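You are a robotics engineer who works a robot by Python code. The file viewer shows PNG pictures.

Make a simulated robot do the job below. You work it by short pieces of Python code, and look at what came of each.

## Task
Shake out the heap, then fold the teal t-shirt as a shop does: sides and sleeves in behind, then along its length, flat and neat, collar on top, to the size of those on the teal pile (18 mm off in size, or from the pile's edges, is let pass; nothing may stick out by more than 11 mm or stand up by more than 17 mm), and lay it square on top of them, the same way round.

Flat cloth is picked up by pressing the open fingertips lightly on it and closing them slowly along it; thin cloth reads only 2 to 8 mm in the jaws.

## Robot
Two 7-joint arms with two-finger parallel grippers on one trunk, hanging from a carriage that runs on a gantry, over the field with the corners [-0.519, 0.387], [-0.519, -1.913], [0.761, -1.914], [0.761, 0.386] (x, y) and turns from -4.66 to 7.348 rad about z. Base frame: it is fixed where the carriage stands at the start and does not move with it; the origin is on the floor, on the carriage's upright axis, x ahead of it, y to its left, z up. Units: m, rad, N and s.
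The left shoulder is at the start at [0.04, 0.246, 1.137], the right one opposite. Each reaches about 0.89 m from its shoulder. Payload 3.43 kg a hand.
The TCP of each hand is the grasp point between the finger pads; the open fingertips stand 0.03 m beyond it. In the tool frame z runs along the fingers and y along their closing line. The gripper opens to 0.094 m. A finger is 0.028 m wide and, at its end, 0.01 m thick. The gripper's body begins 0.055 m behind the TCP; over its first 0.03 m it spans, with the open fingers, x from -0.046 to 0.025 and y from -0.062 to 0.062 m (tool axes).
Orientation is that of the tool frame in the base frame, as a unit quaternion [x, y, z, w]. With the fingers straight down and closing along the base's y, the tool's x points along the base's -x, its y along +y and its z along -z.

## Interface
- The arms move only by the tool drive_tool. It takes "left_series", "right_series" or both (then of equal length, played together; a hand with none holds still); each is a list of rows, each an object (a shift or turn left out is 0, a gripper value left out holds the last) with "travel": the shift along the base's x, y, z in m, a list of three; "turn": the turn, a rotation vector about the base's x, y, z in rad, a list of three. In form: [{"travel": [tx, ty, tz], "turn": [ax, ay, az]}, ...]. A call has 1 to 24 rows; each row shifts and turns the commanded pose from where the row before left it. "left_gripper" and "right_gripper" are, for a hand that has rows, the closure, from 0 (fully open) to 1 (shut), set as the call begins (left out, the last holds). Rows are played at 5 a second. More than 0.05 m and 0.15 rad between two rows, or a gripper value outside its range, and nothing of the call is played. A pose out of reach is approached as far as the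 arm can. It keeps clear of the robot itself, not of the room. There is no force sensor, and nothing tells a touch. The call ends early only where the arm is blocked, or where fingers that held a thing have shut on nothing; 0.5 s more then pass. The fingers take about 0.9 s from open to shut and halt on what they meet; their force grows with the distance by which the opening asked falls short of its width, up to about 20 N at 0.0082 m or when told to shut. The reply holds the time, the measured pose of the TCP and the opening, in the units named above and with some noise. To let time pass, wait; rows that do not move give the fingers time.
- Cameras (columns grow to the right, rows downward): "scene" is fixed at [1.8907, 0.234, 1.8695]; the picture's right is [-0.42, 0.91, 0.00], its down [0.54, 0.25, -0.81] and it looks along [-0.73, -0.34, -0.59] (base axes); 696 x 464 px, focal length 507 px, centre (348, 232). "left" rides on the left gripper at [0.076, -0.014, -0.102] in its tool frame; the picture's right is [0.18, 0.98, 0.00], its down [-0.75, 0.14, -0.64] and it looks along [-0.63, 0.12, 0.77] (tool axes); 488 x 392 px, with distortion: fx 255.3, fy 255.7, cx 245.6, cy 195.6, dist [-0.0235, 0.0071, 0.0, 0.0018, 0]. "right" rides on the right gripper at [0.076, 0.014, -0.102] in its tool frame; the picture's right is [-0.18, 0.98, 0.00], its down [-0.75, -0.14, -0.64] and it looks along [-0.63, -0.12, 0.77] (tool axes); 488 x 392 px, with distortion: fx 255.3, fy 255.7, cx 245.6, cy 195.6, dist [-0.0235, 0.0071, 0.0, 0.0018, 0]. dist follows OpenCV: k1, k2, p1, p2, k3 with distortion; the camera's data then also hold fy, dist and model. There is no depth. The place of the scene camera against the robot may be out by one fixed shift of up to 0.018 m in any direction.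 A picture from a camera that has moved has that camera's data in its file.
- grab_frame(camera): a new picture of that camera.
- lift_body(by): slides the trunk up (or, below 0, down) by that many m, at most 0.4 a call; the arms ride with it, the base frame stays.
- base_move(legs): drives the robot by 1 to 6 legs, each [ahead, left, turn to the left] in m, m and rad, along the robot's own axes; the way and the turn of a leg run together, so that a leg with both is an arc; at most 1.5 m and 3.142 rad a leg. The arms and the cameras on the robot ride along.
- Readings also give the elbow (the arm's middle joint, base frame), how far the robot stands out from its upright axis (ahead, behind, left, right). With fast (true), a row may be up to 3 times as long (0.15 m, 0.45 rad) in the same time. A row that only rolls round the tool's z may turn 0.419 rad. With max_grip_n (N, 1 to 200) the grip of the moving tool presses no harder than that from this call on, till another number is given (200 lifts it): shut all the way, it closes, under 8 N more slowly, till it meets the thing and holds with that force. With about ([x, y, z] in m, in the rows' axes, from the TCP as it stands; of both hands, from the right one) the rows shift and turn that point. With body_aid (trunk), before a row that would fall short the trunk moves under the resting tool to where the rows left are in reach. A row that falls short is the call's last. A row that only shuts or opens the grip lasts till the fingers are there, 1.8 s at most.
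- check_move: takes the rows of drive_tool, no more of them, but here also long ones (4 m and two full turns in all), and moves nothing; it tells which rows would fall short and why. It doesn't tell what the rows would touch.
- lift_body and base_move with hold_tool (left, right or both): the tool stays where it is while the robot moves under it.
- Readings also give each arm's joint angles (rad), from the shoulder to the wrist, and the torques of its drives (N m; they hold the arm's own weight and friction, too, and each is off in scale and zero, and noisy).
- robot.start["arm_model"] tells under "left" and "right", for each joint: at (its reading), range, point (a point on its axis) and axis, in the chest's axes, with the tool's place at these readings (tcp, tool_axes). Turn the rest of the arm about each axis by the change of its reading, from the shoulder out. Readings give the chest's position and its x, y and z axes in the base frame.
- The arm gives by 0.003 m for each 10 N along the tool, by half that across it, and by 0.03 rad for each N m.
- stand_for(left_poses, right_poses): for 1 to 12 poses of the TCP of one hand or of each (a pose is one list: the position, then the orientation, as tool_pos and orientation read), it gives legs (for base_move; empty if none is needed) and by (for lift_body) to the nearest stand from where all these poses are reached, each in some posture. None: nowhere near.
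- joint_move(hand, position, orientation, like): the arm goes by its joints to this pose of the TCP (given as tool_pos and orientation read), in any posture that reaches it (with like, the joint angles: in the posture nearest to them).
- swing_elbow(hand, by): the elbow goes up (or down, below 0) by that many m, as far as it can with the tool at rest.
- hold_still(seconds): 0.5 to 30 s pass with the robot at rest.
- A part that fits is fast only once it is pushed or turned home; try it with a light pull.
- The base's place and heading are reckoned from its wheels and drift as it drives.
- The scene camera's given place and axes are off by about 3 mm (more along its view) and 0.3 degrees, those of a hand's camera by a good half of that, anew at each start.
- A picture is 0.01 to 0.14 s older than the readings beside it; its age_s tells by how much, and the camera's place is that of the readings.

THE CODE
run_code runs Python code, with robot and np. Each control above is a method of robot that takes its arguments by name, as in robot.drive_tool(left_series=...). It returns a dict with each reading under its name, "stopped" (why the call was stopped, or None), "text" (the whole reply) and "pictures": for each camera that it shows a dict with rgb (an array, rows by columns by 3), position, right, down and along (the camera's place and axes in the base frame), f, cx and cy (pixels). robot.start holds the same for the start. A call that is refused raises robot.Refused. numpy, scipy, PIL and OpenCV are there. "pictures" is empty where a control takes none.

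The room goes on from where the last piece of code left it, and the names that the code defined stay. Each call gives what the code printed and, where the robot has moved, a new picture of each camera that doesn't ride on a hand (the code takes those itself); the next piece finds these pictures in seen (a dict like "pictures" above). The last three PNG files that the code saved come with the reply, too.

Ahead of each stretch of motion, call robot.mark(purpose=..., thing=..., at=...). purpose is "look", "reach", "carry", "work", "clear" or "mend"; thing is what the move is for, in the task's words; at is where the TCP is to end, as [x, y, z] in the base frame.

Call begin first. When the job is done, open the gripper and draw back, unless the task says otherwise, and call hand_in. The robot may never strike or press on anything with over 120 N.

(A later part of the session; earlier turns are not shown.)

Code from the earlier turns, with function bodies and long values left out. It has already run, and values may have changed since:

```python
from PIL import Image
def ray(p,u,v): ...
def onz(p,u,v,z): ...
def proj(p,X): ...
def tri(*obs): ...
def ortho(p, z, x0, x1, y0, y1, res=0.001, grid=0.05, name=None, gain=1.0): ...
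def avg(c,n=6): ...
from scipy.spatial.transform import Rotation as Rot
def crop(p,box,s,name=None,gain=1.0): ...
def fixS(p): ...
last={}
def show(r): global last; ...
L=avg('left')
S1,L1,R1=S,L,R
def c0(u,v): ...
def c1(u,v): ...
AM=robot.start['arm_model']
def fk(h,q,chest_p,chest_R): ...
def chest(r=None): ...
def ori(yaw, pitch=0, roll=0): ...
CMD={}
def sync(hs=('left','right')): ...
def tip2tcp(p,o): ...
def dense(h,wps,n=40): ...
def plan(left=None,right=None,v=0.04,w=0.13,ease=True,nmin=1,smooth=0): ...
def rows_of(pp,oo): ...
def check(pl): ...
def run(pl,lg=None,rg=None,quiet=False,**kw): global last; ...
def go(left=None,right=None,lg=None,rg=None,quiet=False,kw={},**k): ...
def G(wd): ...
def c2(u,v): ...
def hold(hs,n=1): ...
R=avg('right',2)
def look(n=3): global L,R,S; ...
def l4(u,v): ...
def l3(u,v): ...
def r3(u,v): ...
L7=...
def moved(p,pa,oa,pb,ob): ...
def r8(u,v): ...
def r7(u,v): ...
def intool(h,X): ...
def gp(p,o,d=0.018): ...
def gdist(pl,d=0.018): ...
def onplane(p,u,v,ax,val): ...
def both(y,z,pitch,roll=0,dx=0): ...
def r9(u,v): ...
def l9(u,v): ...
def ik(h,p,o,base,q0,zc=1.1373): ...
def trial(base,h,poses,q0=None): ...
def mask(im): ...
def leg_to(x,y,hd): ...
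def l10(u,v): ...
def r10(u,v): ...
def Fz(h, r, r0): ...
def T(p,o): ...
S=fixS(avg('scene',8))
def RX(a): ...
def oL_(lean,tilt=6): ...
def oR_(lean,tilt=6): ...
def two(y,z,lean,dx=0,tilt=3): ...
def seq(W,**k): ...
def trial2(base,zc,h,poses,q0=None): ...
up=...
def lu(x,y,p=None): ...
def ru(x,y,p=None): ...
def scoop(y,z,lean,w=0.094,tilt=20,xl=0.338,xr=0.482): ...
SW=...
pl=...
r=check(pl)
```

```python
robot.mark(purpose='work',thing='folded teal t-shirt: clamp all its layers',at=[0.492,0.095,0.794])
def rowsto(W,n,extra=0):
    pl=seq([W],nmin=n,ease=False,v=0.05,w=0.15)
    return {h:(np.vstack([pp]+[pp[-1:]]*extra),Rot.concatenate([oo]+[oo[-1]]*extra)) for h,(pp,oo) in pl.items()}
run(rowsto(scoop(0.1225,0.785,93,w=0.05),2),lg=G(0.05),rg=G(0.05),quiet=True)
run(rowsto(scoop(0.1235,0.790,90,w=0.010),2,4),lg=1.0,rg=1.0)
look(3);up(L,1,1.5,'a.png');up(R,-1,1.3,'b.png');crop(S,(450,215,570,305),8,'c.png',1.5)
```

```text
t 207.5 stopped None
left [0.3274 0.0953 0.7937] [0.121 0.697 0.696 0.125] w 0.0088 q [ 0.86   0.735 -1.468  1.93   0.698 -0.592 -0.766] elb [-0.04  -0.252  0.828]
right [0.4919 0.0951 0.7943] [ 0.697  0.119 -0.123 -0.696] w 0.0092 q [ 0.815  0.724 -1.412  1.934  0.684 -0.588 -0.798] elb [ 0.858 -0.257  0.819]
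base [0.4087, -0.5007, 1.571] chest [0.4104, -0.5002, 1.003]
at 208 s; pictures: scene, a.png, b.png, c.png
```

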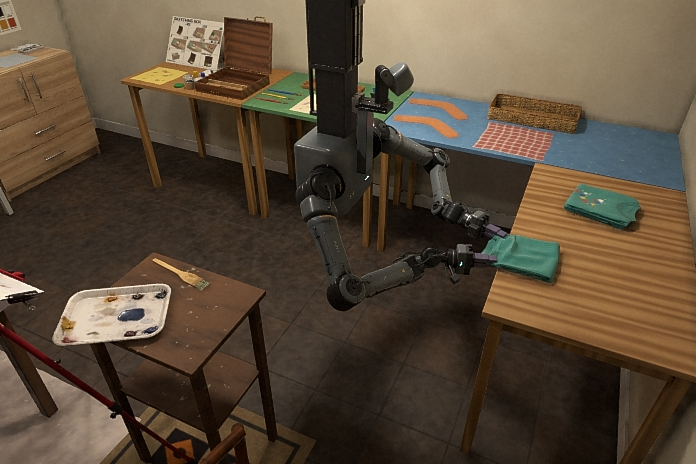

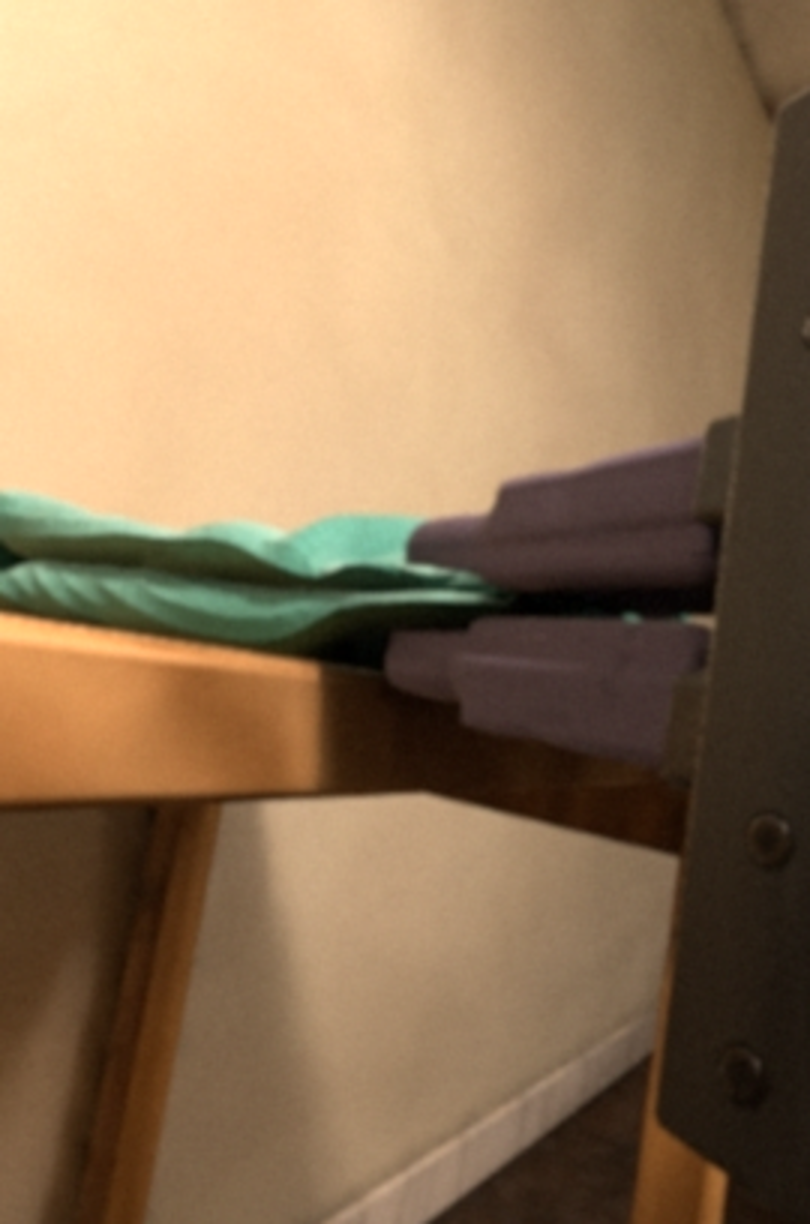

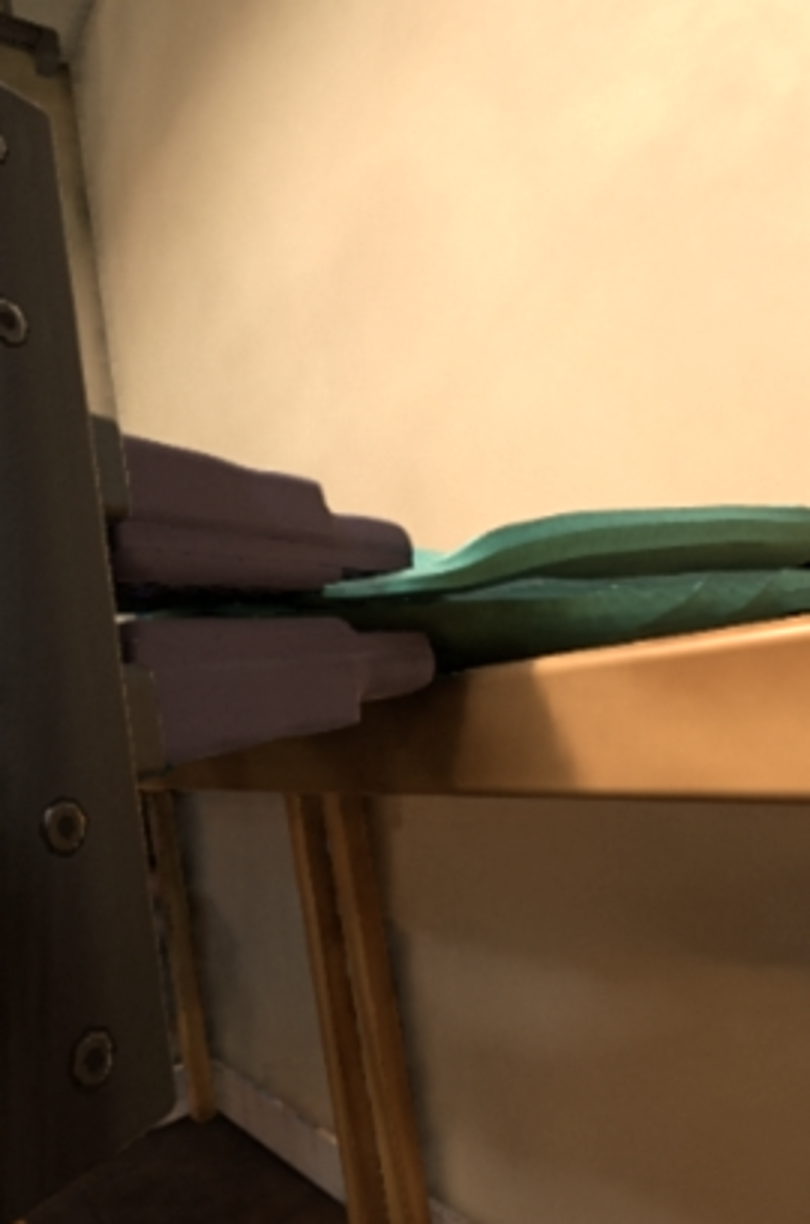

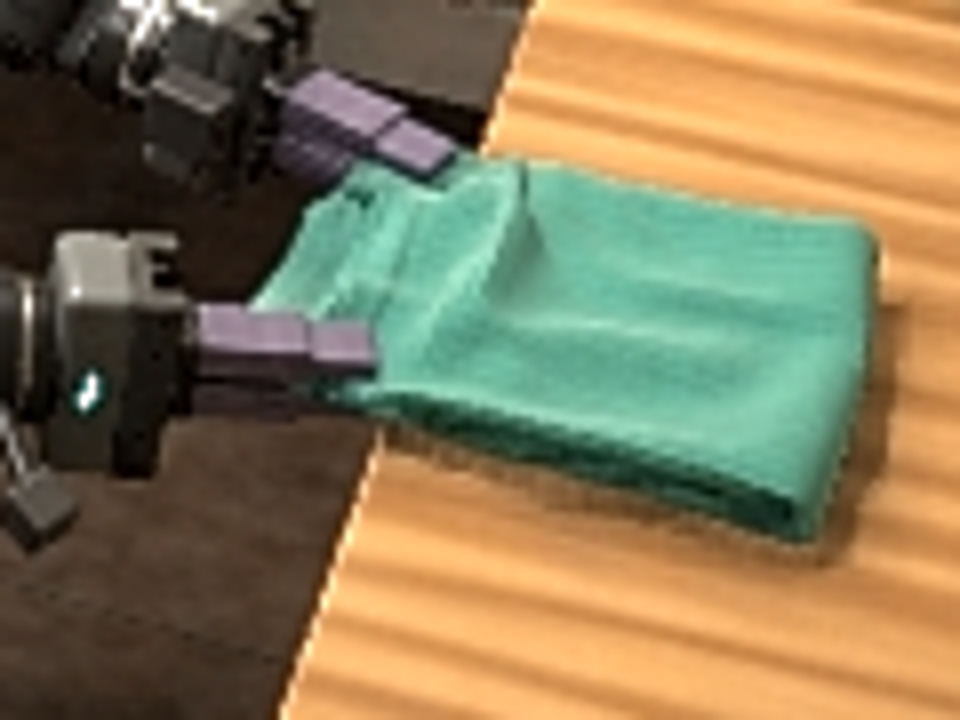

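```python
def car(y,z,lean,tilt=20,dx=0):
    return T([0.338+dx,y,z],oL_(lean,tilt)),T([0.482+dx,y,z],oR_(lean,tilt))
for W in ([car(0.132,0.84,74),car(0.165,0.905,52),car(0.21,0.95,32)],
          [car(0.132,0.84,74),car(0.16,0.905,52),car(0.19,0.95,32),car(0.19,1.0,15)],):
    pl=seq(W,v=0.02,w=0.1,smooth=6);r=check(pl)
```

```text
CHECK 12 rows: every row is in reach
CHECK 15 rows: every row is in reach
at 208 s; pictures: scene
```

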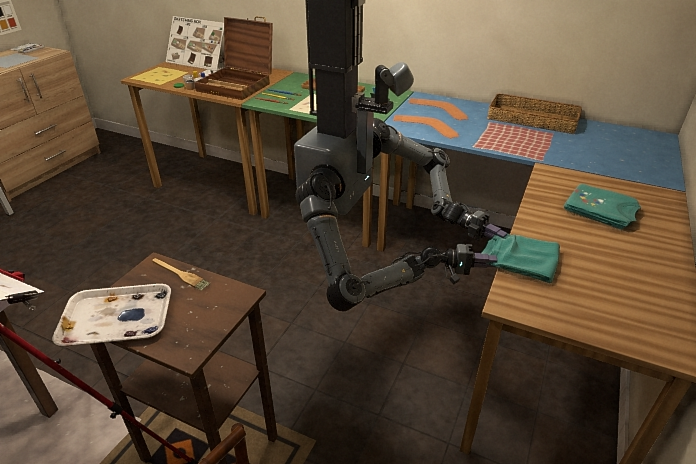

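```python
pl=seq([car(0.132,0.84,74),car(0.165,0.905,52),car(0.21,0.95,32)],v=0.02,w=0.1,smooth=6)
robot.mark(purpose='carry',thing='folded teal t-shirt',at=[0.05,0.48,0.86])
run(pl)
look(2);crop(S,(440,150,620,310),6,'a.png',1.5)
```

```text
t 210.4 stopped None
left [0.3274 0.1944 0.9729] [0.048 0.946 0.274 0.167] w 0.0087 q [ 1.712  0.349 -1.159  1.093 -1.391 -0.185  0.599] elb [ 0.075 -0.137  1.061]
right [0.4922 0.1948 0.9728] [ 0.946  0.049 -0.169 -0.272] w 0.0088 q [ 1.682  0.333 -1.091  1.075 -1.421 -0.234  0.574] elb [ 0.741 -0.135  1.053]
base [0.4087, -0.5007, 1.571] chest [0.4103, -0.5004, 1.0023]
at 212 s; pictures: scene, a.png
```

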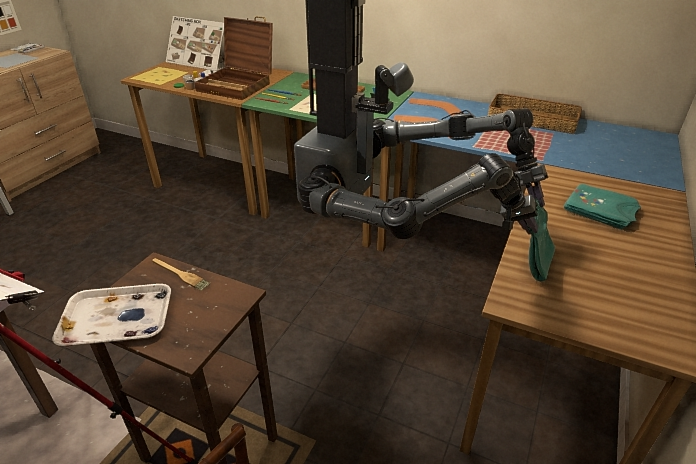

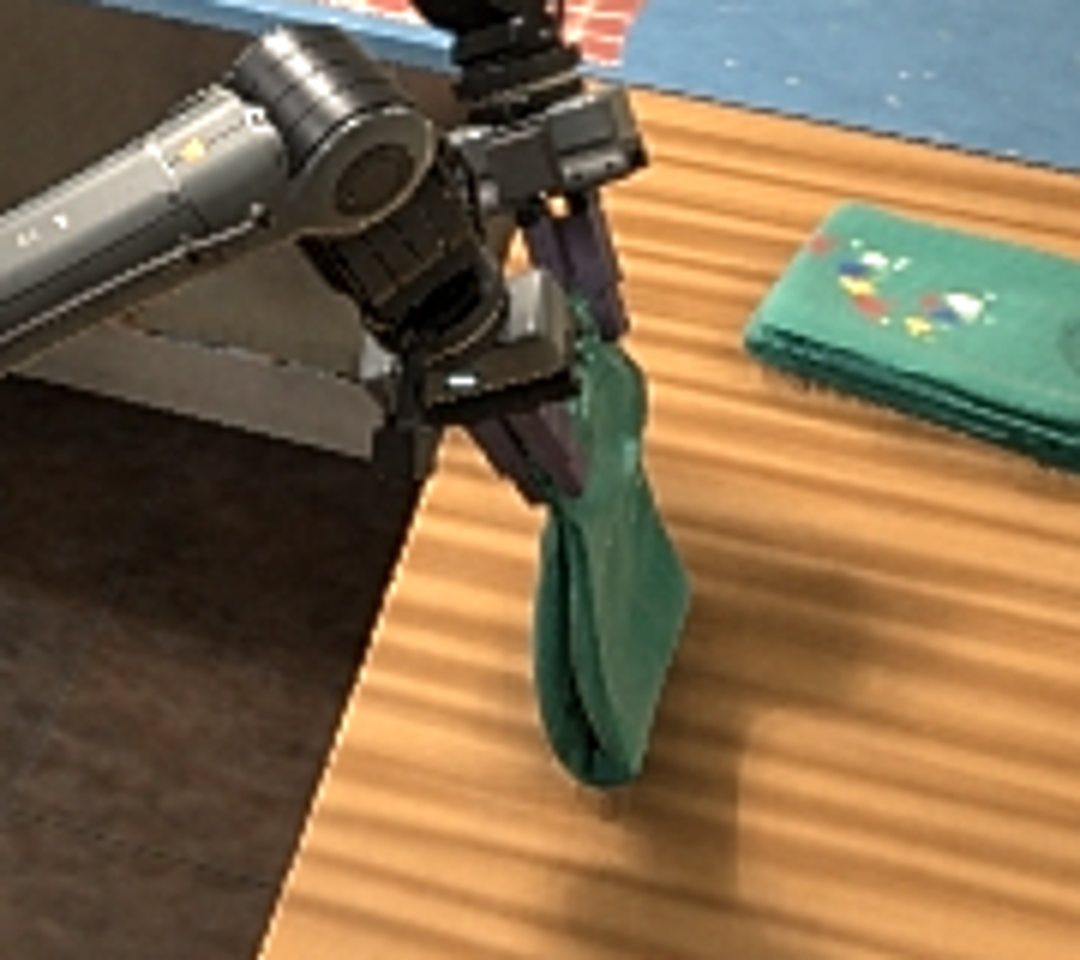

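```python
TH=-9.5
RZ=Rot.from_euler('z',TH,degrees=True)
def uv(u,v,z=0):return RZ.apply([u,v,z])
U0=-0.096
def pile(v,z,lean,du=0,tilt=20,half=0.072,dv=0):
    return T(uv(U0+du-half,v+dv,z),RZ*oL_(lean,tilt)),T(uv(U0+du+half,v-dv,z),RZ*oR_(lean,tilt))
for vb,zc in((0.03,1.137),(0.08,1.137),(0.08,1.2),(0.03,1.2)):
    b=uv(U0,vb);print(vb,zc,b)
    trial2((b[0],b[1],90+TH),zc,'left',[w[0] for w in(pile(0.30,1.05,25),pile(0.31,1.01,5),pile(0.39,0.94,-20),pile(0.45,0.875,-40),pile(0.475,0.835,-48),pile(0.57,0.83,-22))])
```

```text
0.03 1.137 [-0.0897  0.0454  0.    ]
left [-0.1283  0.3136  1.0755] e0.542 [ 2.12  0.58 -1.2   2.49 -1.45  0.46  2.  ] elb [-0.44  0.4   1.3 ]
left [-0.1251  0.3327  1.0381] e0.143 [ 1.8   0.7  -1.14  2.49 -1.45  0.44  1.92] elb [-0.48  0.42  1.21]
left [-0.1099  0.4236  0.9665] e0.000 [ 1.62  0.67 -1.39  2.   -1.45  0.52  1.48] elb [-0.46  0.44  1.16]
left [-0.0986  0.4911  0.8966] e0.000 [ 1.67  0.39 -1.83  1.38 -1.45  0.89  1.08] elb [-0.37  0.46  1.16]
left [-0.094   0.5186  0.8539] e0.000 [ 1.72  0.13 -2.29  1.08 -1.27  1.33  0.94] elb [-0.29  0.46  1.17]
left [-0.08    0.602   0.8561] e0.000 [ 1.76  0.22 -2.14  1.11 -1.08  0.9   1.03] elb [-0.32  0.46  1.18]
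0.08 1.137 [-0.0815  0.0947  0.    ]
left [-0.1283  0.3136  1.0755] e0.780 [ 2.22  0.45 -1.14  2.49 -1.45  0.61  2.17] elb [-0.4   0.44  1.34]
left [-0.1251  0.3327  1.0381] e0.451 [ 1.85  0.6  -1.13  2.49 -1.45  0.56  2.02] elb [-0.44  0.48  1.23]
left [-0.1099  0.4236  0.9665] e0.000 [ 1.6   0.72 -1.35  2.2  -1.39  0.51  1.65] elb [-0.47  0.48  1.15]
left [-0.0986  0.4911  0.8966] e0.000 [ 1.56  0.53 -1.64  1.64 -1.45  0.75  1.26] elb [-0.41  0.5   1.13]
left [-0.094   0.5186  0.8539] e0.000 [ 1.59  0.35 -1.9   1.32 -1.45  0.97  1.04] elb [-0.35  0.51  1.13]
left [-0.08    0.602   0.8561] e0.000 [ 1.66  0.4  -1.85  1.35 -1.25  0.64  1.06] elb [-0.37  0.51  1.16]
0.08 1.2 [-0.0815  0.0947  0.    ]
left [-0.1283  0.3136  1.0755] e0.980 [ 2.07  0.33 -1.31  2.49 -1.45  0.4   2.2 ] elb [-0.35  0.47  1.37]
left [-0.1251  0.3327  1.0381] e0.553 [ 1.68  0.59 -1.25  2.49 -1.45  0.34  1.95] elb [-0.43  0.49  1.24]
left [-0.1099  0.4236  0.9665] e0.000 [ 1.47  0.72 -1.42  2.18 -1.36  0.35  1.57] elb [-0.47  0.48  1.18]
left [-0.0986  0.4911  0.8966] e0.000 [ 1.42  0.5  -1.63  1.55 -1.45  0.64  1.17] elb [-0.4   0.5   1.15]
left [-0.094   0.5186  0.8539] e0.000 [ 1.46  0.29 -1.91  1.18 -1.45  0.9   0.94] elb [-0.33  0.51  1.15]
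left [-0.08    0.602   0.8561] e0.000 [ 1.53  0.37 -1.84  1.26 -1.22  0.56  0.99] elb [-0.36  0.51  1.18]
0.03 1.2 [-0.0897  0.0454  0.    ]
left [-0.1283  0.3136  1.0755] e0.715 [ 1.96  0.52 -1.32  2.49 -1.45  0.26  1.98] elb [-0.42  0.43  1.32]
left [-0.1251  0.3327  1.0381] e0.230 [ 1.64  0.69 -1.24  2.49 -1.45  0.24  1.85] elb [-0.47  0.43  1.23]
left [-0.1099  0.4236  0.9665] e0.000 [ 1.48  0.67 -1.42  1.98 -1.42  0.38  1.42] elb [-0.46  0.44  1.18]
left [-0.0986  0.4911  0.8966] e0.000 [ 1.53  0.37 -1.8   1.29 -1.45  0.79  1.01] elb [-0.36  0.46  1.18]
left [-0.094   0.5186  0.8539] e0.000 [ 1.59  0.07 -2.34  0.95 -1.21  1.31  0.92] elb [-0.27  0.46  1.18]
left [-0.08    0.602   0.8561] e0.000 [ 1.64  0.19 -2.17  1.02 -1.02  0.86  1.01] elb [-0.31  0.47  1.21]
at 212 s; pictures: none, as the robot has not moved
```

```python
r=robot.lift_body(by=0.135);show(r)
b=uv(U0,-0.405)
r=robot.base_move(legs=[leg_to(b[0],b[1],90+TH)]);show(r);print(r['text'][-80:])
look(2);crop(S,(520,90,696,260),6,'a.png',1.5);crop(L,(0,0,488,250),2.5,'b.png',1.3);crop(R,(0,0,488,250),2.5,'c.png',1.2)
```

```text
t 218.5 stopped None
left [0.3277 0.1949 1.1072] [0.047 0.947 0.27  0.169] w 0.0087 q [ 1.712  0.346 -1.159  1.084 -1.391 -0.18   0.597] elb [ 0.076 -0.137  1.196]
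right [0.4925 0.1949 1.1076] [ 0.947  0.049 -0.167 -0.27 ] w 0.0088 q [ 1.688  0.332 -1.1    1.068 -1.422 -0.227  0.574] elb [ 0.74  -0.135  1.19 ]
base [0.4087, -0.5007, 1.571] chest [0.4104, -0.5004, 1.1374]
t 222.1 stopped None
left [-0.1262  0.3167  1.1075] [0.126 0.939 0.255 0.191] w 0.0087 q [ 1.712  0.346 -1.159  1.082 -1.393 -0.18   0.597] elb [-0.43    0.032   1.1959]
right [0.0361 0.2892 1.1082] [ 0.948 -0.031 -0.143 -0.283] w 0.0088 q [ 1.689  0.332 -1.1    1.066 -1.424 -0.227  0.572] elb [ 0.225 -0.077  1.19 ]
base [-0.1617, -0.3837, 1.403] chest [-0.1611, -0.3826, 1.1375]
s: [[0.1666, 0.986, -0.0001], [-0.986, 0.1666, -0.0002], [-0.0002, 0.0001, 1.0]]
at 222 s; pictures: scene, a.png, b.png, c.png
```

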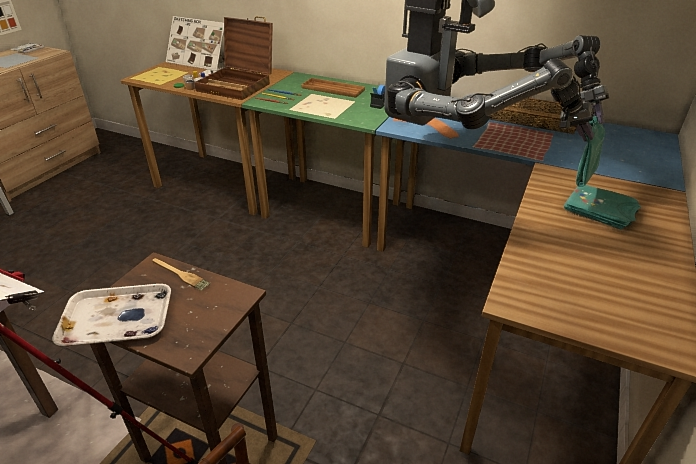

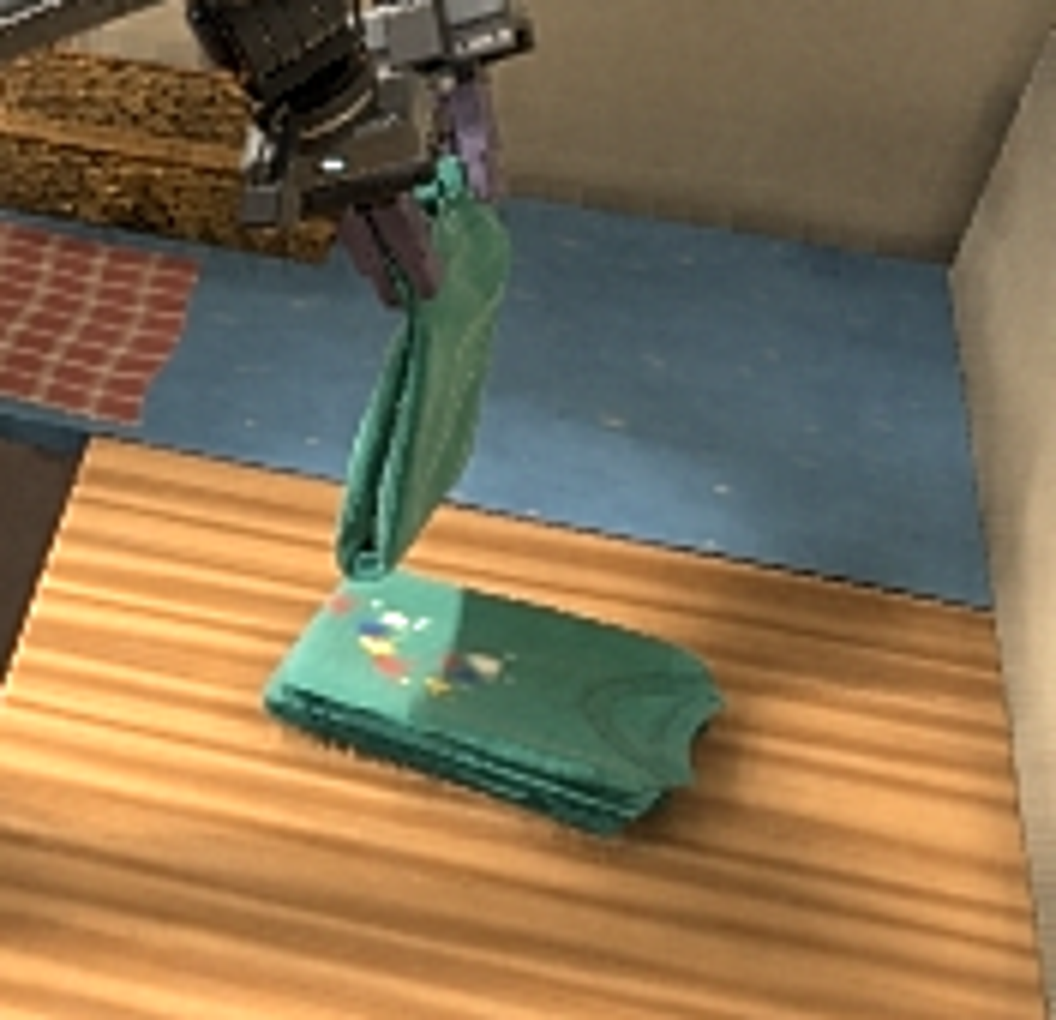

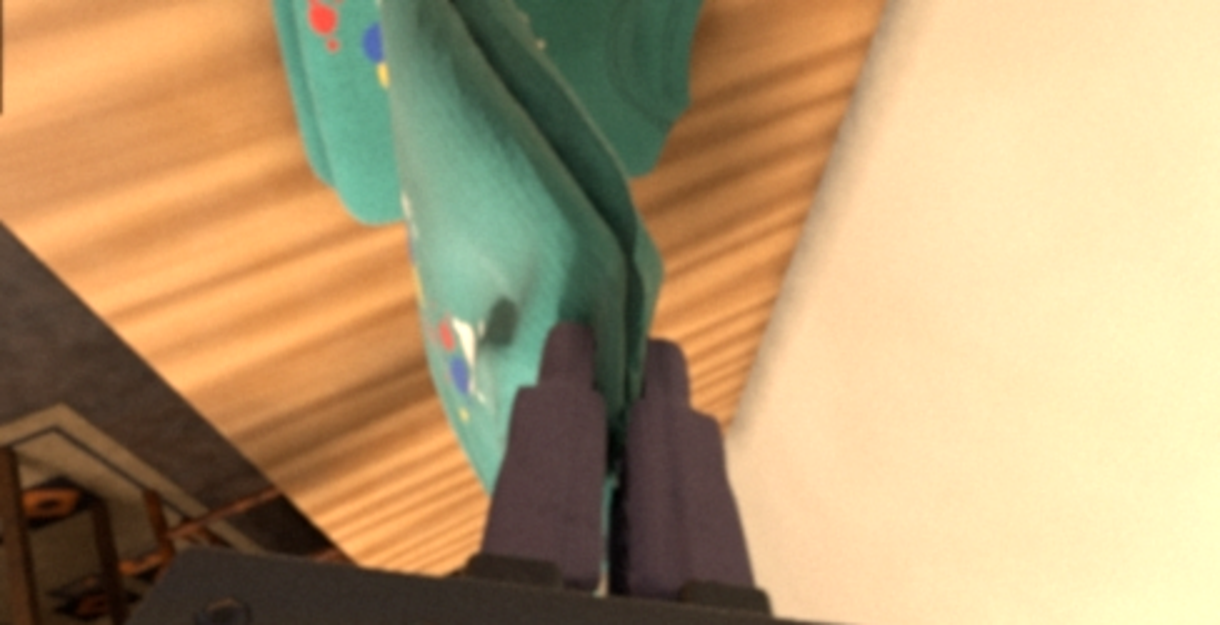

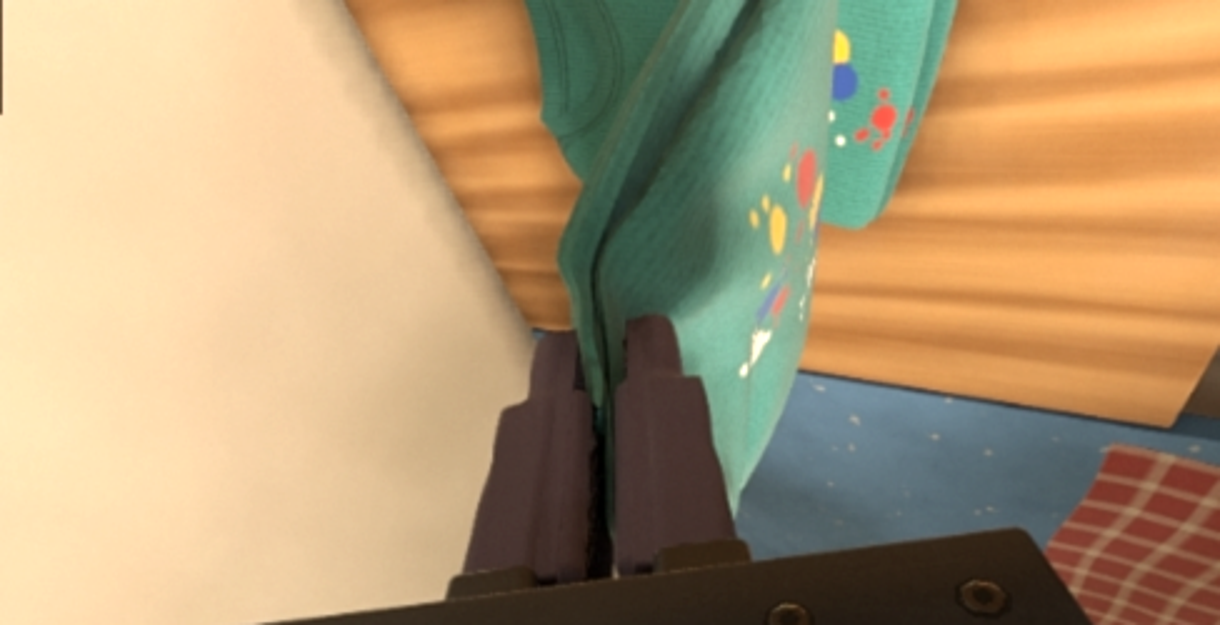

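```python
sync()
print(CMD)
print({k:v for k,v in last.items() if k not in('pictures','text')})
```

```text
{'left': (array([-0.1262,  0.3167,  1.1075]), Rotation.from_matrix(array([[-0.8952,  0.1393,  0.4233],
                            [ 0.3343,  0.8381,  0.4311],
                            [-0.2947,  0.5275, -0.7968]]))), 'right': (array([0.0361, 0.2892, 1.1082]), Rotation.from_matrix(array([[ 0.9572, -0.1397, -0.2535],
                            [ 0.0222, -0.8379,  0.5453],
                            [-0.2886, -0.5276, -0.799 ]])))}
{'stopped': None, 'time_s': 222.1, 'left_tool_pos': [-0.1262, 0.3167, 1.1075], 'left_orientation': [0.126, 0.939, 0.255, 0.191], 'left_grip_width': 0.0087, 'left_joint angles': [1.712, 0.346, -1.159, 1.082, -1.393, -0.18, 0.597], 'left_joint torques': [27.72, -0.79, 6.47, 1.08, 1.58, -0.12, 0.06], 'left_elbow': [-0.43, 0.032, 1.1959], 'right_tool_pos': [0.0361, 0.2892, 1.1082], 'right_orientation': [0.948, -0.031, -0.143, -0.283], 'right_grip_width': 0.0088, 'right_joint angles': [1.689, 0.332, -1.1, 1.066, -1.424, -0.227, 0.572], 'right_joint torques': [22.95, -0.17, 7.11, 2.3, 1.38, -0.03, -0.03], 'right_elbow': [0.225, -0.077, 1.19], 'trunk travel left (down, up)': [-0.45, 0.331], 'robot x, y, heading': [-0.1617, -0.3837, 1.403], 'stands out': [0.73, 0.09, 0.42, 0.41], 'chest position': [-0.1611, -0.3826, 1.1375], 'chest axes': [[0.1666, 0.986, -0.0001], [-0.986, 0.1666, -0.0002], [-0.0002, 0.0001, 1.0]]}
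at 222 s; pictures: none, as the robot has not moved
```

```python
look(3)
Image.fromarray(np.hstack([np.clip(L['rgb']*1.3,0,255).astype(np.uint8),np.clip(R['rgb']*1.2,0,255).astype(np.uint8)])).resize((1952,784),Image.BICUBIC).save('a.png')
crop(S,(480,60,696,280),4,'b.png',1.8)
print(L['position'],R['position'])
```

```text
[-0.2402  0.2867  1.1585] [0.1325 0.2236 1.1593]
at 222 s; pictures: a.png, b.png
```

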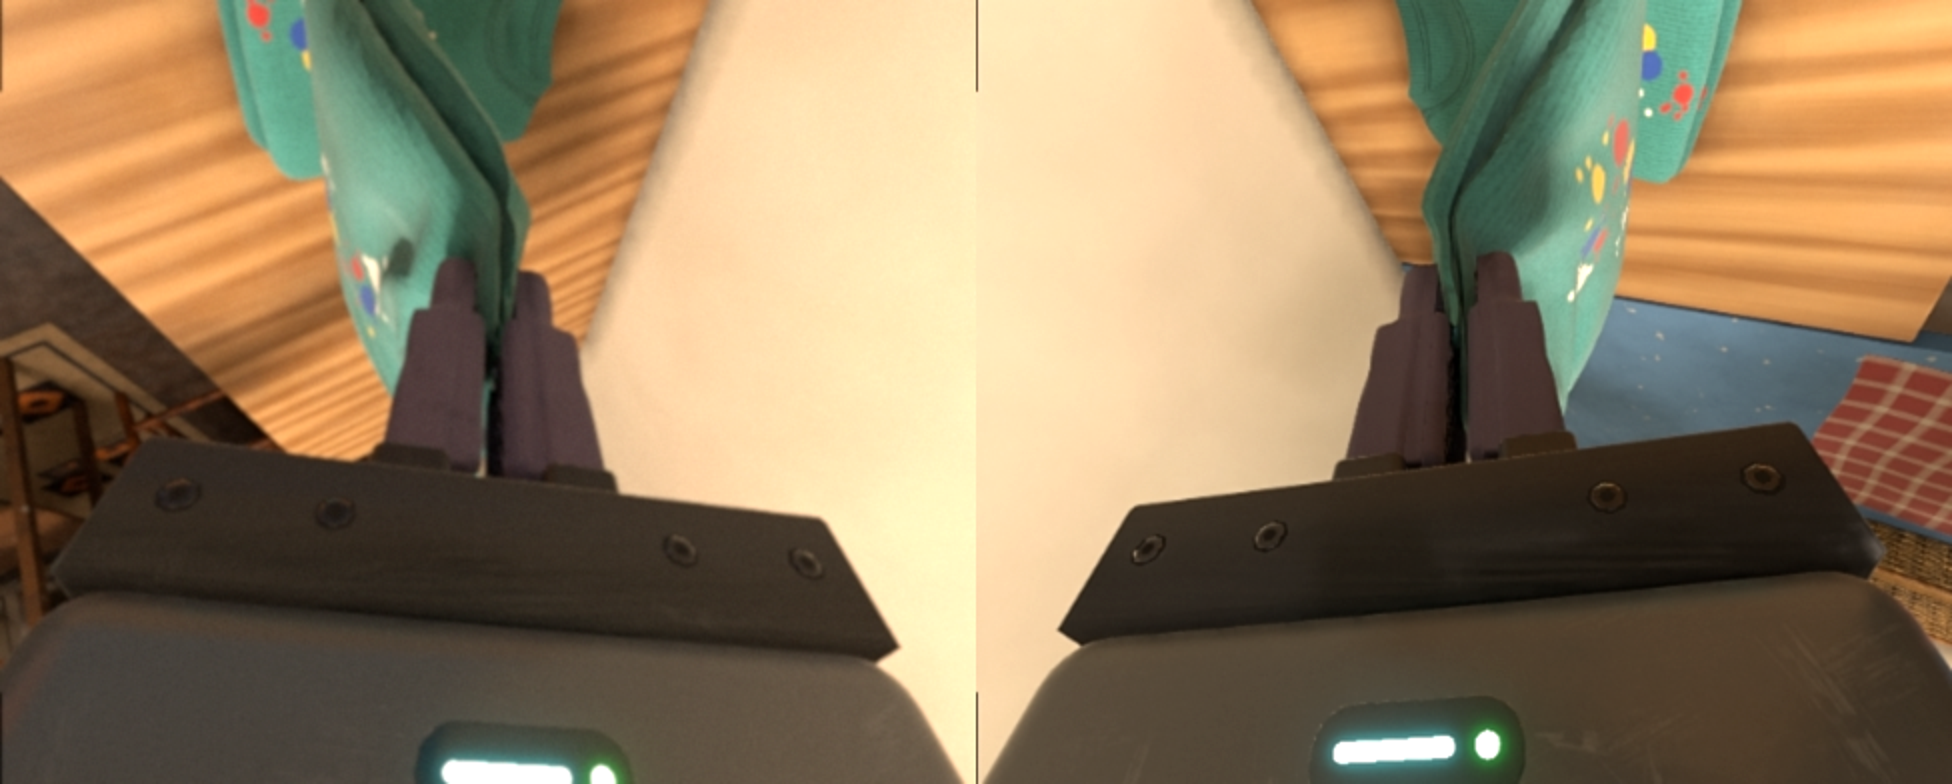

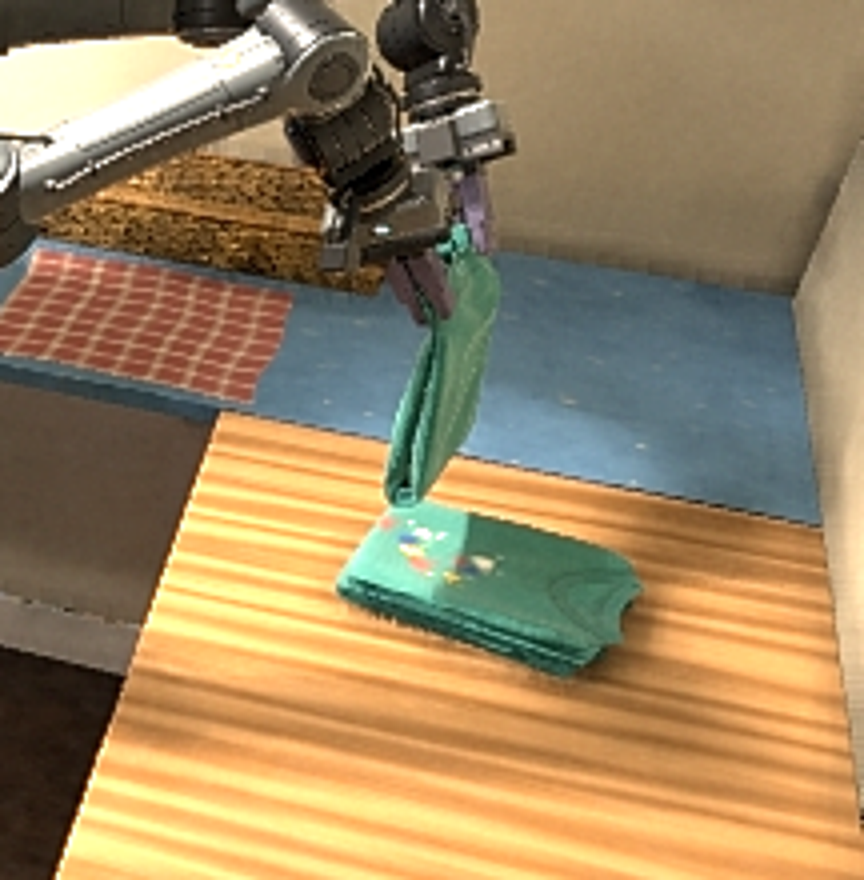

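```python
ims=[ortho(p,0.8135,-0.2,0.15,0.25,0.6,res=0.0007,gain=g) for p,g in((L1,1.2),(L7,1.2),(L,1.3),(R,1.2),(S,1.7))]
Image.fromarray(np.vstack([np.hstack(ims[:3]),np.hstack(ims[3:]+[ims[0]*0])])).save('c.png')
```

```text
at 222 s; pictures: c.png
```

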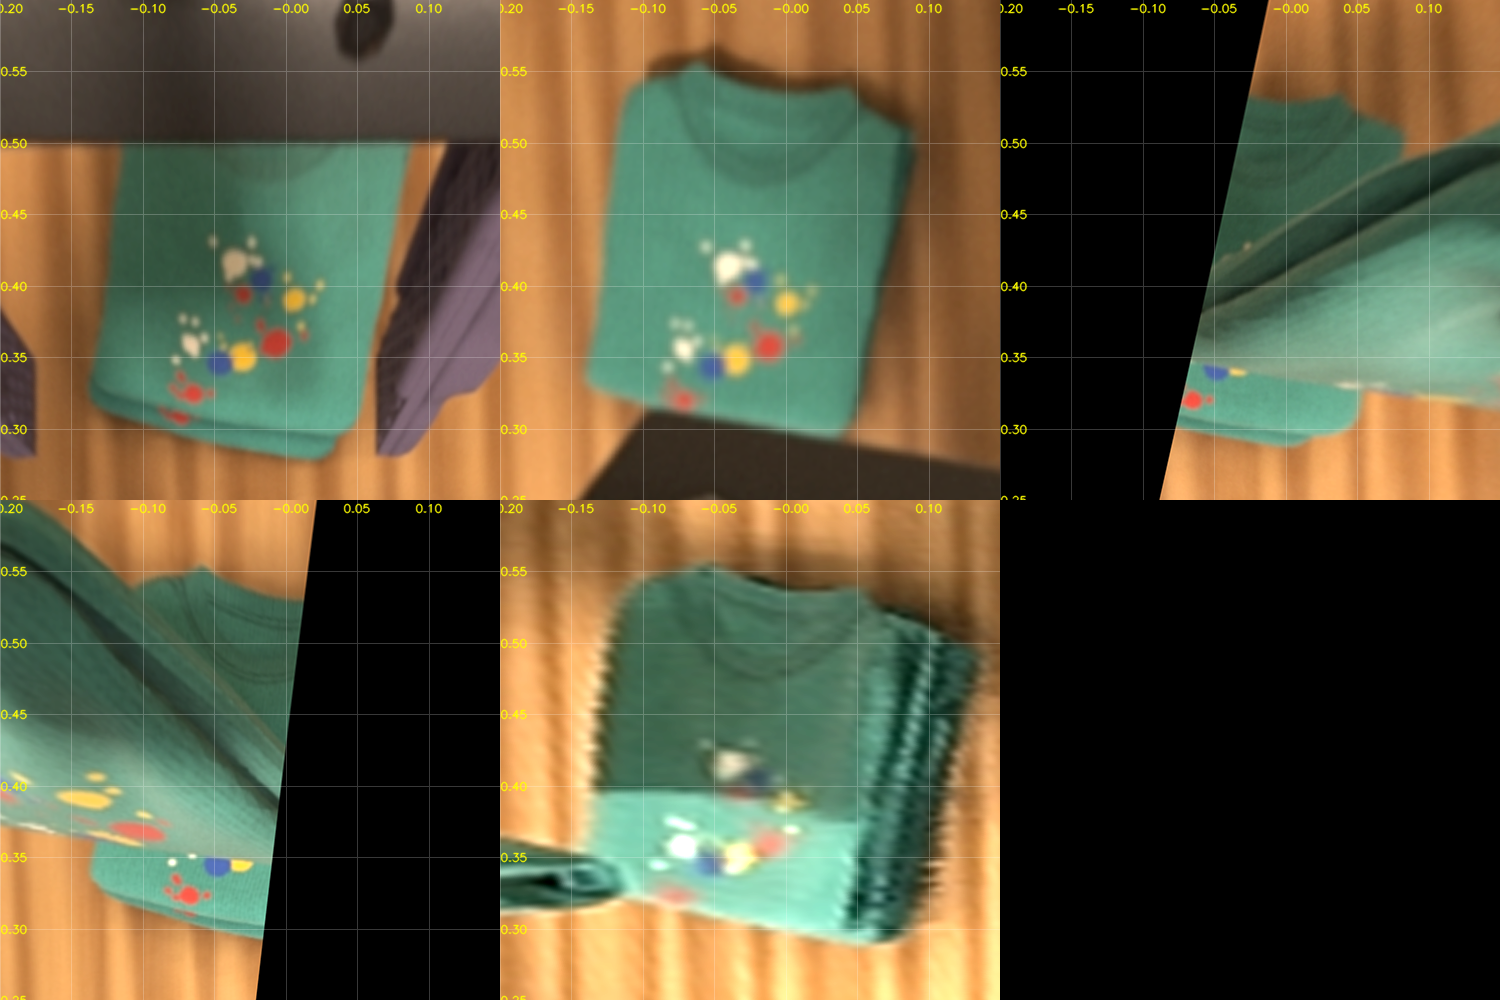

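```python
print({h:[ (j['range']) for j in robot.start['arm_model'][h]['joints']] for h in ('left','right')} if 'joints' in robot.start['arm_model']['left'] else robot.start['arm_model']['left'].keys())
def bpose(vb): 
    p=uv(U0,vb);return (p[0],p[1],np.radians(80.5))
cur={h:CMD[h] for h in CMD}
for h in('left','right'):
    q=np.array(last[h+'_joint angles'])
    for vb in np.arange(-0.4,0.051,0.05):
        q,e,pts=ik(h,cur[h][0],cur[h][1],bpose(vb),q,1.1375);print(h,'vb%.2f'%vb,'e%.3f'%e,q.round(2),'elb',pts[3].round(2))
```

```text
dict_keys(['at', 'range', 'point', 'axis', 'slides', 'tcp', 'tool_axes'])
left vb-0.40 e0.422 [ 1.45  2.55 -0.96  1.92 -1.45  0.18  0.75] elb [-0.39  0.07  1.19]
left vb-0.35 e0.784 [ 1.41  2.55 -0.93  2.04 -1.45  0.2   0.89] elb [-0.38  0.12  1.2 ]
left vb-0.30 e1.102 [ 1.37  2.55 -0.88  2.21 -1.45  0.22  1.08] elb [-0.37  0.17  1.21]
left vb-0.25 e1.348 [ 1.32  2.55 -0.78  2.45 -1.45  0.25  1.36] elb [-0.36  0.22  1.23]
left vb-0.20 e1.537 [ 1.29  2.55 -0.68  2.49 -1.45  0.44  1.43] elb [-0.35  0.27  1.24]
left vb-0.15 e1.741 [ 1.28  2.55 -0.57  2.49 -1.45  0.67  1.47] elb [-0.34  0.31  1.24]
left vb-0.10 e1.939 [ 1.3   2.55 -0.38  2.49 -1.45  0.93  1.55] elb [-0.34  0.36  1.24]
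left vb-0.05 e1.654 [ 0.63  2.35  2.1   2.49 -1.45  1.99  2.98] elb [-0.24  0.43  1.34]
left vb-0.00 e1.238 [ 0.67  2.44  2.05  2.49 -1.45  1.99  2.98] elb [-0.25  0.46  1.35]
left vb0.05 e0.874 [ 0.7   2.51  2.01  2.49 -1.45  1.99  2.98] elb [-0.25  0.48  1.35]
right vb-0.40 e2.550 [ 1.94 -0.38 -1.59  1.42 -0.29  0.15  0.73] elb [ 0.16 -0.46  1.25]
right vb-0.35 e2.120 [ 2.01 -0.38 -1.59  1.44 -0.3   0.19  0.79] elb [ 0.16 -0.41  1.27]
right vb-0.30 e1.699 [ 2.08 -0.38 -1.6   1.46 -0.32  0.24  0.86] elb [ 0.16 -0.36  1.28]
right vb-0.25 e1.287 [ 2.16 -0.38 -1.6   1.49 -0.33  0.29  0.93] elb [ 0.16 -0.31  1.31]
right vb-0.20 e0.884 [ 2.25 -0.38 -1.61  1.51 -0.34  0.35  1.  ] elb [ 0.15 -0.27  1.33]
right vb-0.15 e0.492 [ 2.34 -0.38 -1.61  1.54 -0.34  0.42  1.07] elb [ 0.14 -0.22  1.35]
right vb-0.10 e0.110 [ 2.42 -0.38 -1.62  1.57 -0.34  0.5   1.13] elb [ 0.13 -0.17  1.36]
right vb-0.05 e0.000 [ 2.44 -0.29 -1.6   1.73 -0.36  0.47  1.15] elb [ 0.14 -0.15  1.38]
right vb-0.00 e0.000 [ 2.44 -0.16 -1.58  1.91 -0.36  0.42  1.18] elb [ 0.16 -0.14  1.39]
right vb0.05 e0.000 [ 2.45 -0.03 -1.56  2.09 -0.37  0.38  1.21] elb [ 0.17 -0.13  1.4 ]
at 222 s; pictures: none, as the robot has not moved
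```

```python
print(np.array(AM['left']['range']).round(2).tolist());print(np.array(AM['right']['range']).round(2).tolist())
def bpose(vb): 
    p=uv(U0,vb);return (p[0],p[1],80.5)
for i,h in enumerate(('left','right')):
    q=np.array(last[h+'_joint angles'])
    for vb in np.arange(-0.4,0.051,0.05):
        q,e,pts=ik(h,cur[h][0],cur[h][1],bpose(vb),q,1.1375);print(h,'vb%.2f'%vb,'e%.3f'%e,q.round(2),'elb',pts[3].round(2))
print()
for i,h in enumerate(('left','right')):
    q=np.array(last[h+'_joint angles'])
    for (v,z,ln) in[(0.31,1.06,20),(0.31,1.03,10),(0.31,1.02,0),(0.31,1.02,-10)]:
        P=pile(v,z,ln)[i]
        q,e,pts=ik(h,P[0],P[1],bpose(-0.405),q,1.1375);print(h,v,z,ln,'e%.3f'%e,q.round(2),'elb',pts[3].round(2))
```

```text
[[-1.15, 2.97], [-0.4, 2.57], [-2.57, 2.57], [0.03, 2.51], [-1.47, 1.47], [-2.01, 2.01], [-3.0, 3.0]]
[[-1.15, 2.97], [-0.4, 2.57], [-2.57, 2.57], [0.03, 2.51], [-1.47, 1.47], [-2.01, 2.01], [-3.0, 3.0]]
left vb-0.40 e0.000 [ 1.71  0.35 -1.15  1.1  -1.4  -0.18  0.61] elb [-0.43  0.03  1.19]
left vb-0.35 e0.000 [ 1.69  0.46 -1.14  1.39 -1.45 -0.19  0.8 ] elb [-0.46  0.08  1.19]
left vb-0.30 e0.000 [ 1.73  0.55 -1.19  1.64 -1.45 -0.14  0.99] elb [-0.48  0.12  1.2 ]
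left vb-0.25 e0.000 [ 1.78  0.62 -1.23  1.86 -1.45 -0.1   1.16] elb [-0.5   0.16  1.21]
left vb-0.20 e0.000 [ 1.84  0.68 -1.26  2.05 -1.45 -0.05  1.32] elb [-0.51  0.2   1.22]
left vb-0.15 e0.000 [ 1.91  0.72 -1.27  2.23 -1.45  0.    1.49] elb [-0.51  0.23  1.24]
left vb-0.10 e0.000 [ 1.99  0.73 -1.25  2.4  -1.45  0.07  1.67] elb [-0.51  0.27  1.26]
left vb-0.05 e0.109 [ 2.08  0.71 -1.23  2.49 -1.45  0.19  1.82] elb [-0.5   0.31  1.28]
left vb-0.00 e0.383 [ 2.18  0.64 -1.21  2.49 -1.45  0.37  1.93] elb [-0.47  0.35  1.31]
left vb0.05 e0.619 [ 2.29  0.54 -1.16  2.49 -1.45  0.54  2.07] elb [-0.43  0.39  1.35]
right vb-0.40 e0.000 [ 1.68  0.34 -1.09  1.09 -1.43 -0.23  0.59] elb [ 0.23 -0.07  1.19]
right vb-0.35 e0.000 [ 1.7   0.46 -1.15  1.4  -1.45 -0.18  0.8 ] elb [ 0.27 -0.04  1.19]
right vb-0.30 e0.000 [ 1.74  0.56 -1.2   1.65 -1.45 -0.13  0.99] elb [ 0.31 -0.01  1.2 ]
right vb-0.25 e0.000 [ 1.79  0.63 -1.24  1.86 -1.45 -0.09  1.16] elb [0.33 0.02 1.21]
right vb-0.20 e0.000 [ 1.85  0.69 -1.26  2.06 -1.45 -0.04  1.32] elb [0.35 0.05 1.22]
right vb-0.15 e0.000 [ 1.93  0.72 -1.27  2.23 -1.45  0.01  1.49] elb [0.37 0.08 1.24]
right vb-0.10 e0.000 [ 2.    0.74 -1.26  2.4  -1.45  0.08  1.66] elb [0.38 0.12 1.26]
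right vb-0.05 e0.115 [ 2.09  0.72 -1.23  2.49 -1.45  0.2   1.81] elb [0.38 0.16 1.28]
right vb-0.00 e0.388 [ 2.19  0.65 -1.21  2.49 -1.45  0.38  1.92] elb [0.37 0.21 1.31]
right vb0.05 e0.625 [ 2.3   0.55 -1.16  2.49 -1.45  0.55  2.06] elb [0.35 0.25 1.35]

left 0.31 1.06 20 e0.000 [ 1.83  0.16 -1.37  0.65 -1.45  0.11  0.48] elb [-0.37  0.02  1.23]
left 0.31 1.03 10 e0.001 [ 1.95 -0.04 -2.23  0.48 -1.15  0.97  0.71] elb [-0.31  0.01  1.24]
left 0.31 1.02 0 e0.093 [ 1.96 -0.07 -2.55  0.5  -0.73  1.3   1.12] elb [-0.31  0.01  1.24]
left 0.31 1.02 -10 e0.341 [ 1.94 -0.04 -2.55  0.51 -0.62  1.4   1.27] elb [-0.31  0.01  1.23]
right 0.31 1.06 20 e0.000 [ 1.83  0.16 -1.37  0.65 -1.45  0.11  0.48] elb [ 0.17 -0.07  1.23]
right 0.31 1.03 10 e0.001 [ 1.95 -0.04 -2.23  0.48 -1.15  0.97  0.71] elb [ 0.1  -0.06  1.24]
right 0.31 1.02 0 e0.092 [ 1.96 -0.07 -2.55  0.51 -0.73  1.3   1.12] elb [ 0.1  -0.06  1.24]
right 0.31 1.02 -10 e0.340 [ 1.94 -0.04 -2.55  0.51 -0.62  1.4   1.27] elb [ 0.11 -0.06  1.23]
at 222 s; pictures: none, as the robot has not moved
```

```python
i,h=0,'left'
for (v,z,ln) in[(0.29,1.03,10),(0.29,1.02,8),(0.28,1.02,5),(0.27,1.02,0)]:
    q=np.array(last[h+'_joint angles'])
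    P=pile(v,z,ln)[i]
    for vb in [-0.405,-0.3,-0.2,-0.1,-0.05,0.0,0.02]:
        q,e,pts=ik(h,P[0],P[1],bpose(vb),q,1.1375)
        if vb in(-0.405,-0.05,0.0,0.02):print(h,v,z,ln,'vb',vb,'e%.3f'%e,q.round(2),'elb',pts[3].round(2),'wr',pts[-2].round(2))
print()
for vb in[-0.04,-0.02,0,0.02]:
  for zc in(1.1375,1.05):
    q=np.array([1.93,0.72,-1.27,2.23,-1.45,0.01,1.49])
    for (v,z,ln) in[(0.30,1.0,-5),(0.37,0.98,-20),(0.43,0.93,-35),(0.47,0.835,-45)]:
        P=pile(v,z,ln)[i]
        q,e,pts=ik(h,P[0],P[1],bpose(vb),q,zc)
    print(vb,zc,h,v,z,ln,'e%.3f'%e,q.round(2),'elb',pts[3].round(2),'wr',pts[-2].round(2))
```

```text
left 0.29 1.03 10 vb -0.405 e0.001 [ 1.9   0.03 -1.81  0.48 -1.43  0.59  0.5 ] elb [-0.32  0.01  1.24] wr [-0.2   0.29  1.23]
left 0.29 1.03 10 vb -0.05 e0.000 [ 1.94  0.75 -1.3   2.41 -1.37  0.35  1.78] elb [-0.51  0.32  1.24] wr [-0.2   0.29  1.23]
left 0.29 1.03 10 vb 0.0 e0.149 [ 1.89  0.7  -1.14  2.49 -1.45  0.43  1.91] elb [-0.48  0.38  1.24] wr [-0.19  0.31  1.24]
left 0.29 1.03 10 vb 0.02 e0.270 [ 1.91  0.66 -1.14  2.49 -1.45  0.49  1.95] elb [-0.47  0.41  1.24] wr [-0.18  0.32  1.25]
left 0.29 1.02 8 vb -0.405 e0.001 [ 1.93  0.02 -2.02  0.53 -1.32  0.79  0.61] elb [-0.32  0.01  1.24] wr [-0.2   0.3   1.22]
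left 0.29 1.02 8 vb -0.05 e0.000 [ 2.07  0.78 -1.5   2.41 -1.22  0.37  1.78] elb [-0.51  0.31  1.27] wr [-0.2   0.3   1.22]
left 0.29 1.02 8 vb 0.0 e0.128 [ 1.85  0.7  -1.15  2.49 -1.45  0.42  1.91] elb [-0.48  0.39  1.22] wr [-0.19  0.31  1.23]
left 0.29 1.02 8 vb 0.02 e0.252 [ 1.87  0.67 -1.14  2.49 -1.45  0.47  1.94] elb [-0.47  0.41  1.23] wr [-0.18  0.32  1.24]
left 0.28 1.02 5 vb -0.405 e0.001 [ 1.96  0.01 -2.13  0.57 -1.27  0.92  0.67] elb [-0.32  0.01  1.25] wr [-0.2   0.3   1.23]
left 0.28 1.02 5 vb -0.05 e0.000 [ 2.15  0.78 -1.58  2.41 -1.15  0.43  1.8 ] elb [-0.52  0.3   1.28] wr [-0.2   0.3   1.23]
left 0.28 1.02 5 vb 0.0 e0.120 [ 1.83  0.7  -1.13  2.49 -1.45  0.46  1.93] elb [-0.48  0.39  1.22] wr [-0.19  0.31  1.23]
left 0.28 1.02 5 vb 0.02 e0.245 [ 1.85  0.67 -1.12  2.49 -1.45  0.51  1.96] elb [-0.47  0.41  1.23] wr [-0.18  0.32  1.24]
left 0.27 1.02 0 vb -0.405 e0.001 [ 2.   -0.02 -2.36  0.62 -1.1   1.16  0.85] elb [-0.32  0.    1.26] wr [-0.2   0.31  1.23]
left 0.27 1.02 0 vb -0.05 e0.000 [ 2.31  0.77 -1.78  2.39 -0.99  0.53  1.83] elb [-0.52  0.28  1.31] wr [-0.2   0.31  1.23]
left 0.27 1.02 0 vb 0.0 e0.069 [ 1.79  0.71 -1.09  2.49 -1.45  0.52  1.95] elb [-0.48  0.39  1.21] wr [-0.19  0.31  1.23]
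left 0.27 1.02 0 vb 0.02 e0.194 [ 1.8   0.68 -1.09  2.49 -1.45  0.56  1.98] elb [-0.47  0.41  1.22] wr [-0.18  0.33  1.23]

-0.04 1.1375 left 0.47 0.835 -45 e0.040 [ 1.75  0.03 -2.55  0.91 -0.76  1.53  1.27] elb [-0.27  0.39  1.17] wr [-0.14  0.64  0.98]
-0.04 1.05 left 0.47 0.835 -45 e0.019 [ 1.94  0.07 -2.55  1.04 -0.65  1.61  1.44] elb [-0.29  0.38  1.15] wr [-0.14  0.65  0.98]
-0.02 1.1375 left 0.47 0.835 -45 e0.000 [ 1.75  0.02 -2.5   0.93 -1.01  1.5   1.07] elb [-0.27  0.41  1.17] wr [-0.14  0.65  0.98]
-0.02 1.05 left 0.47 0.835 -45 e0.000 [ 1.93  0.04 -2.51  1.04 -1.05  1.6   1.07] elb [-0.27  0.4   1.15] wr [-0.14  0.65  0.98]
0 1.1375 left 0.47 0.835 -45 e0.000 [ 1.75  0.09 -2.38  1.03 -1.13  1.38  1.02] elb [-0.28  0.43  1.18] wr [-0.14  0.65  0.98]
0 1.05 left 0.47 0.835 -45 e0.000 [ 1.94  0.11 -2.4   1.14 -1.14  1.49  1.06] elb [-0.29  0.42  1.15] wr [-0.14  0.65  0.98]
0.02 1.1375 left 0.47 0.835 -45 e0.000 [ 1.72  0.17 -2.22  1.11 -1.28  1.23  0.96] elb [-0.3   0.45  1.17] wr [-0.14  0.65  0.98]
0.02 1.05 left 0.47 0.835 -45 e0.000 [ 1.92  0.19 -2.26  1.23 -1.26  1.37  1.04] elb [-0.31  0.44  1.15] wr [-0.14  0.65  0.98]
at 222 s; pictures: none, as the robot has not moved
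```

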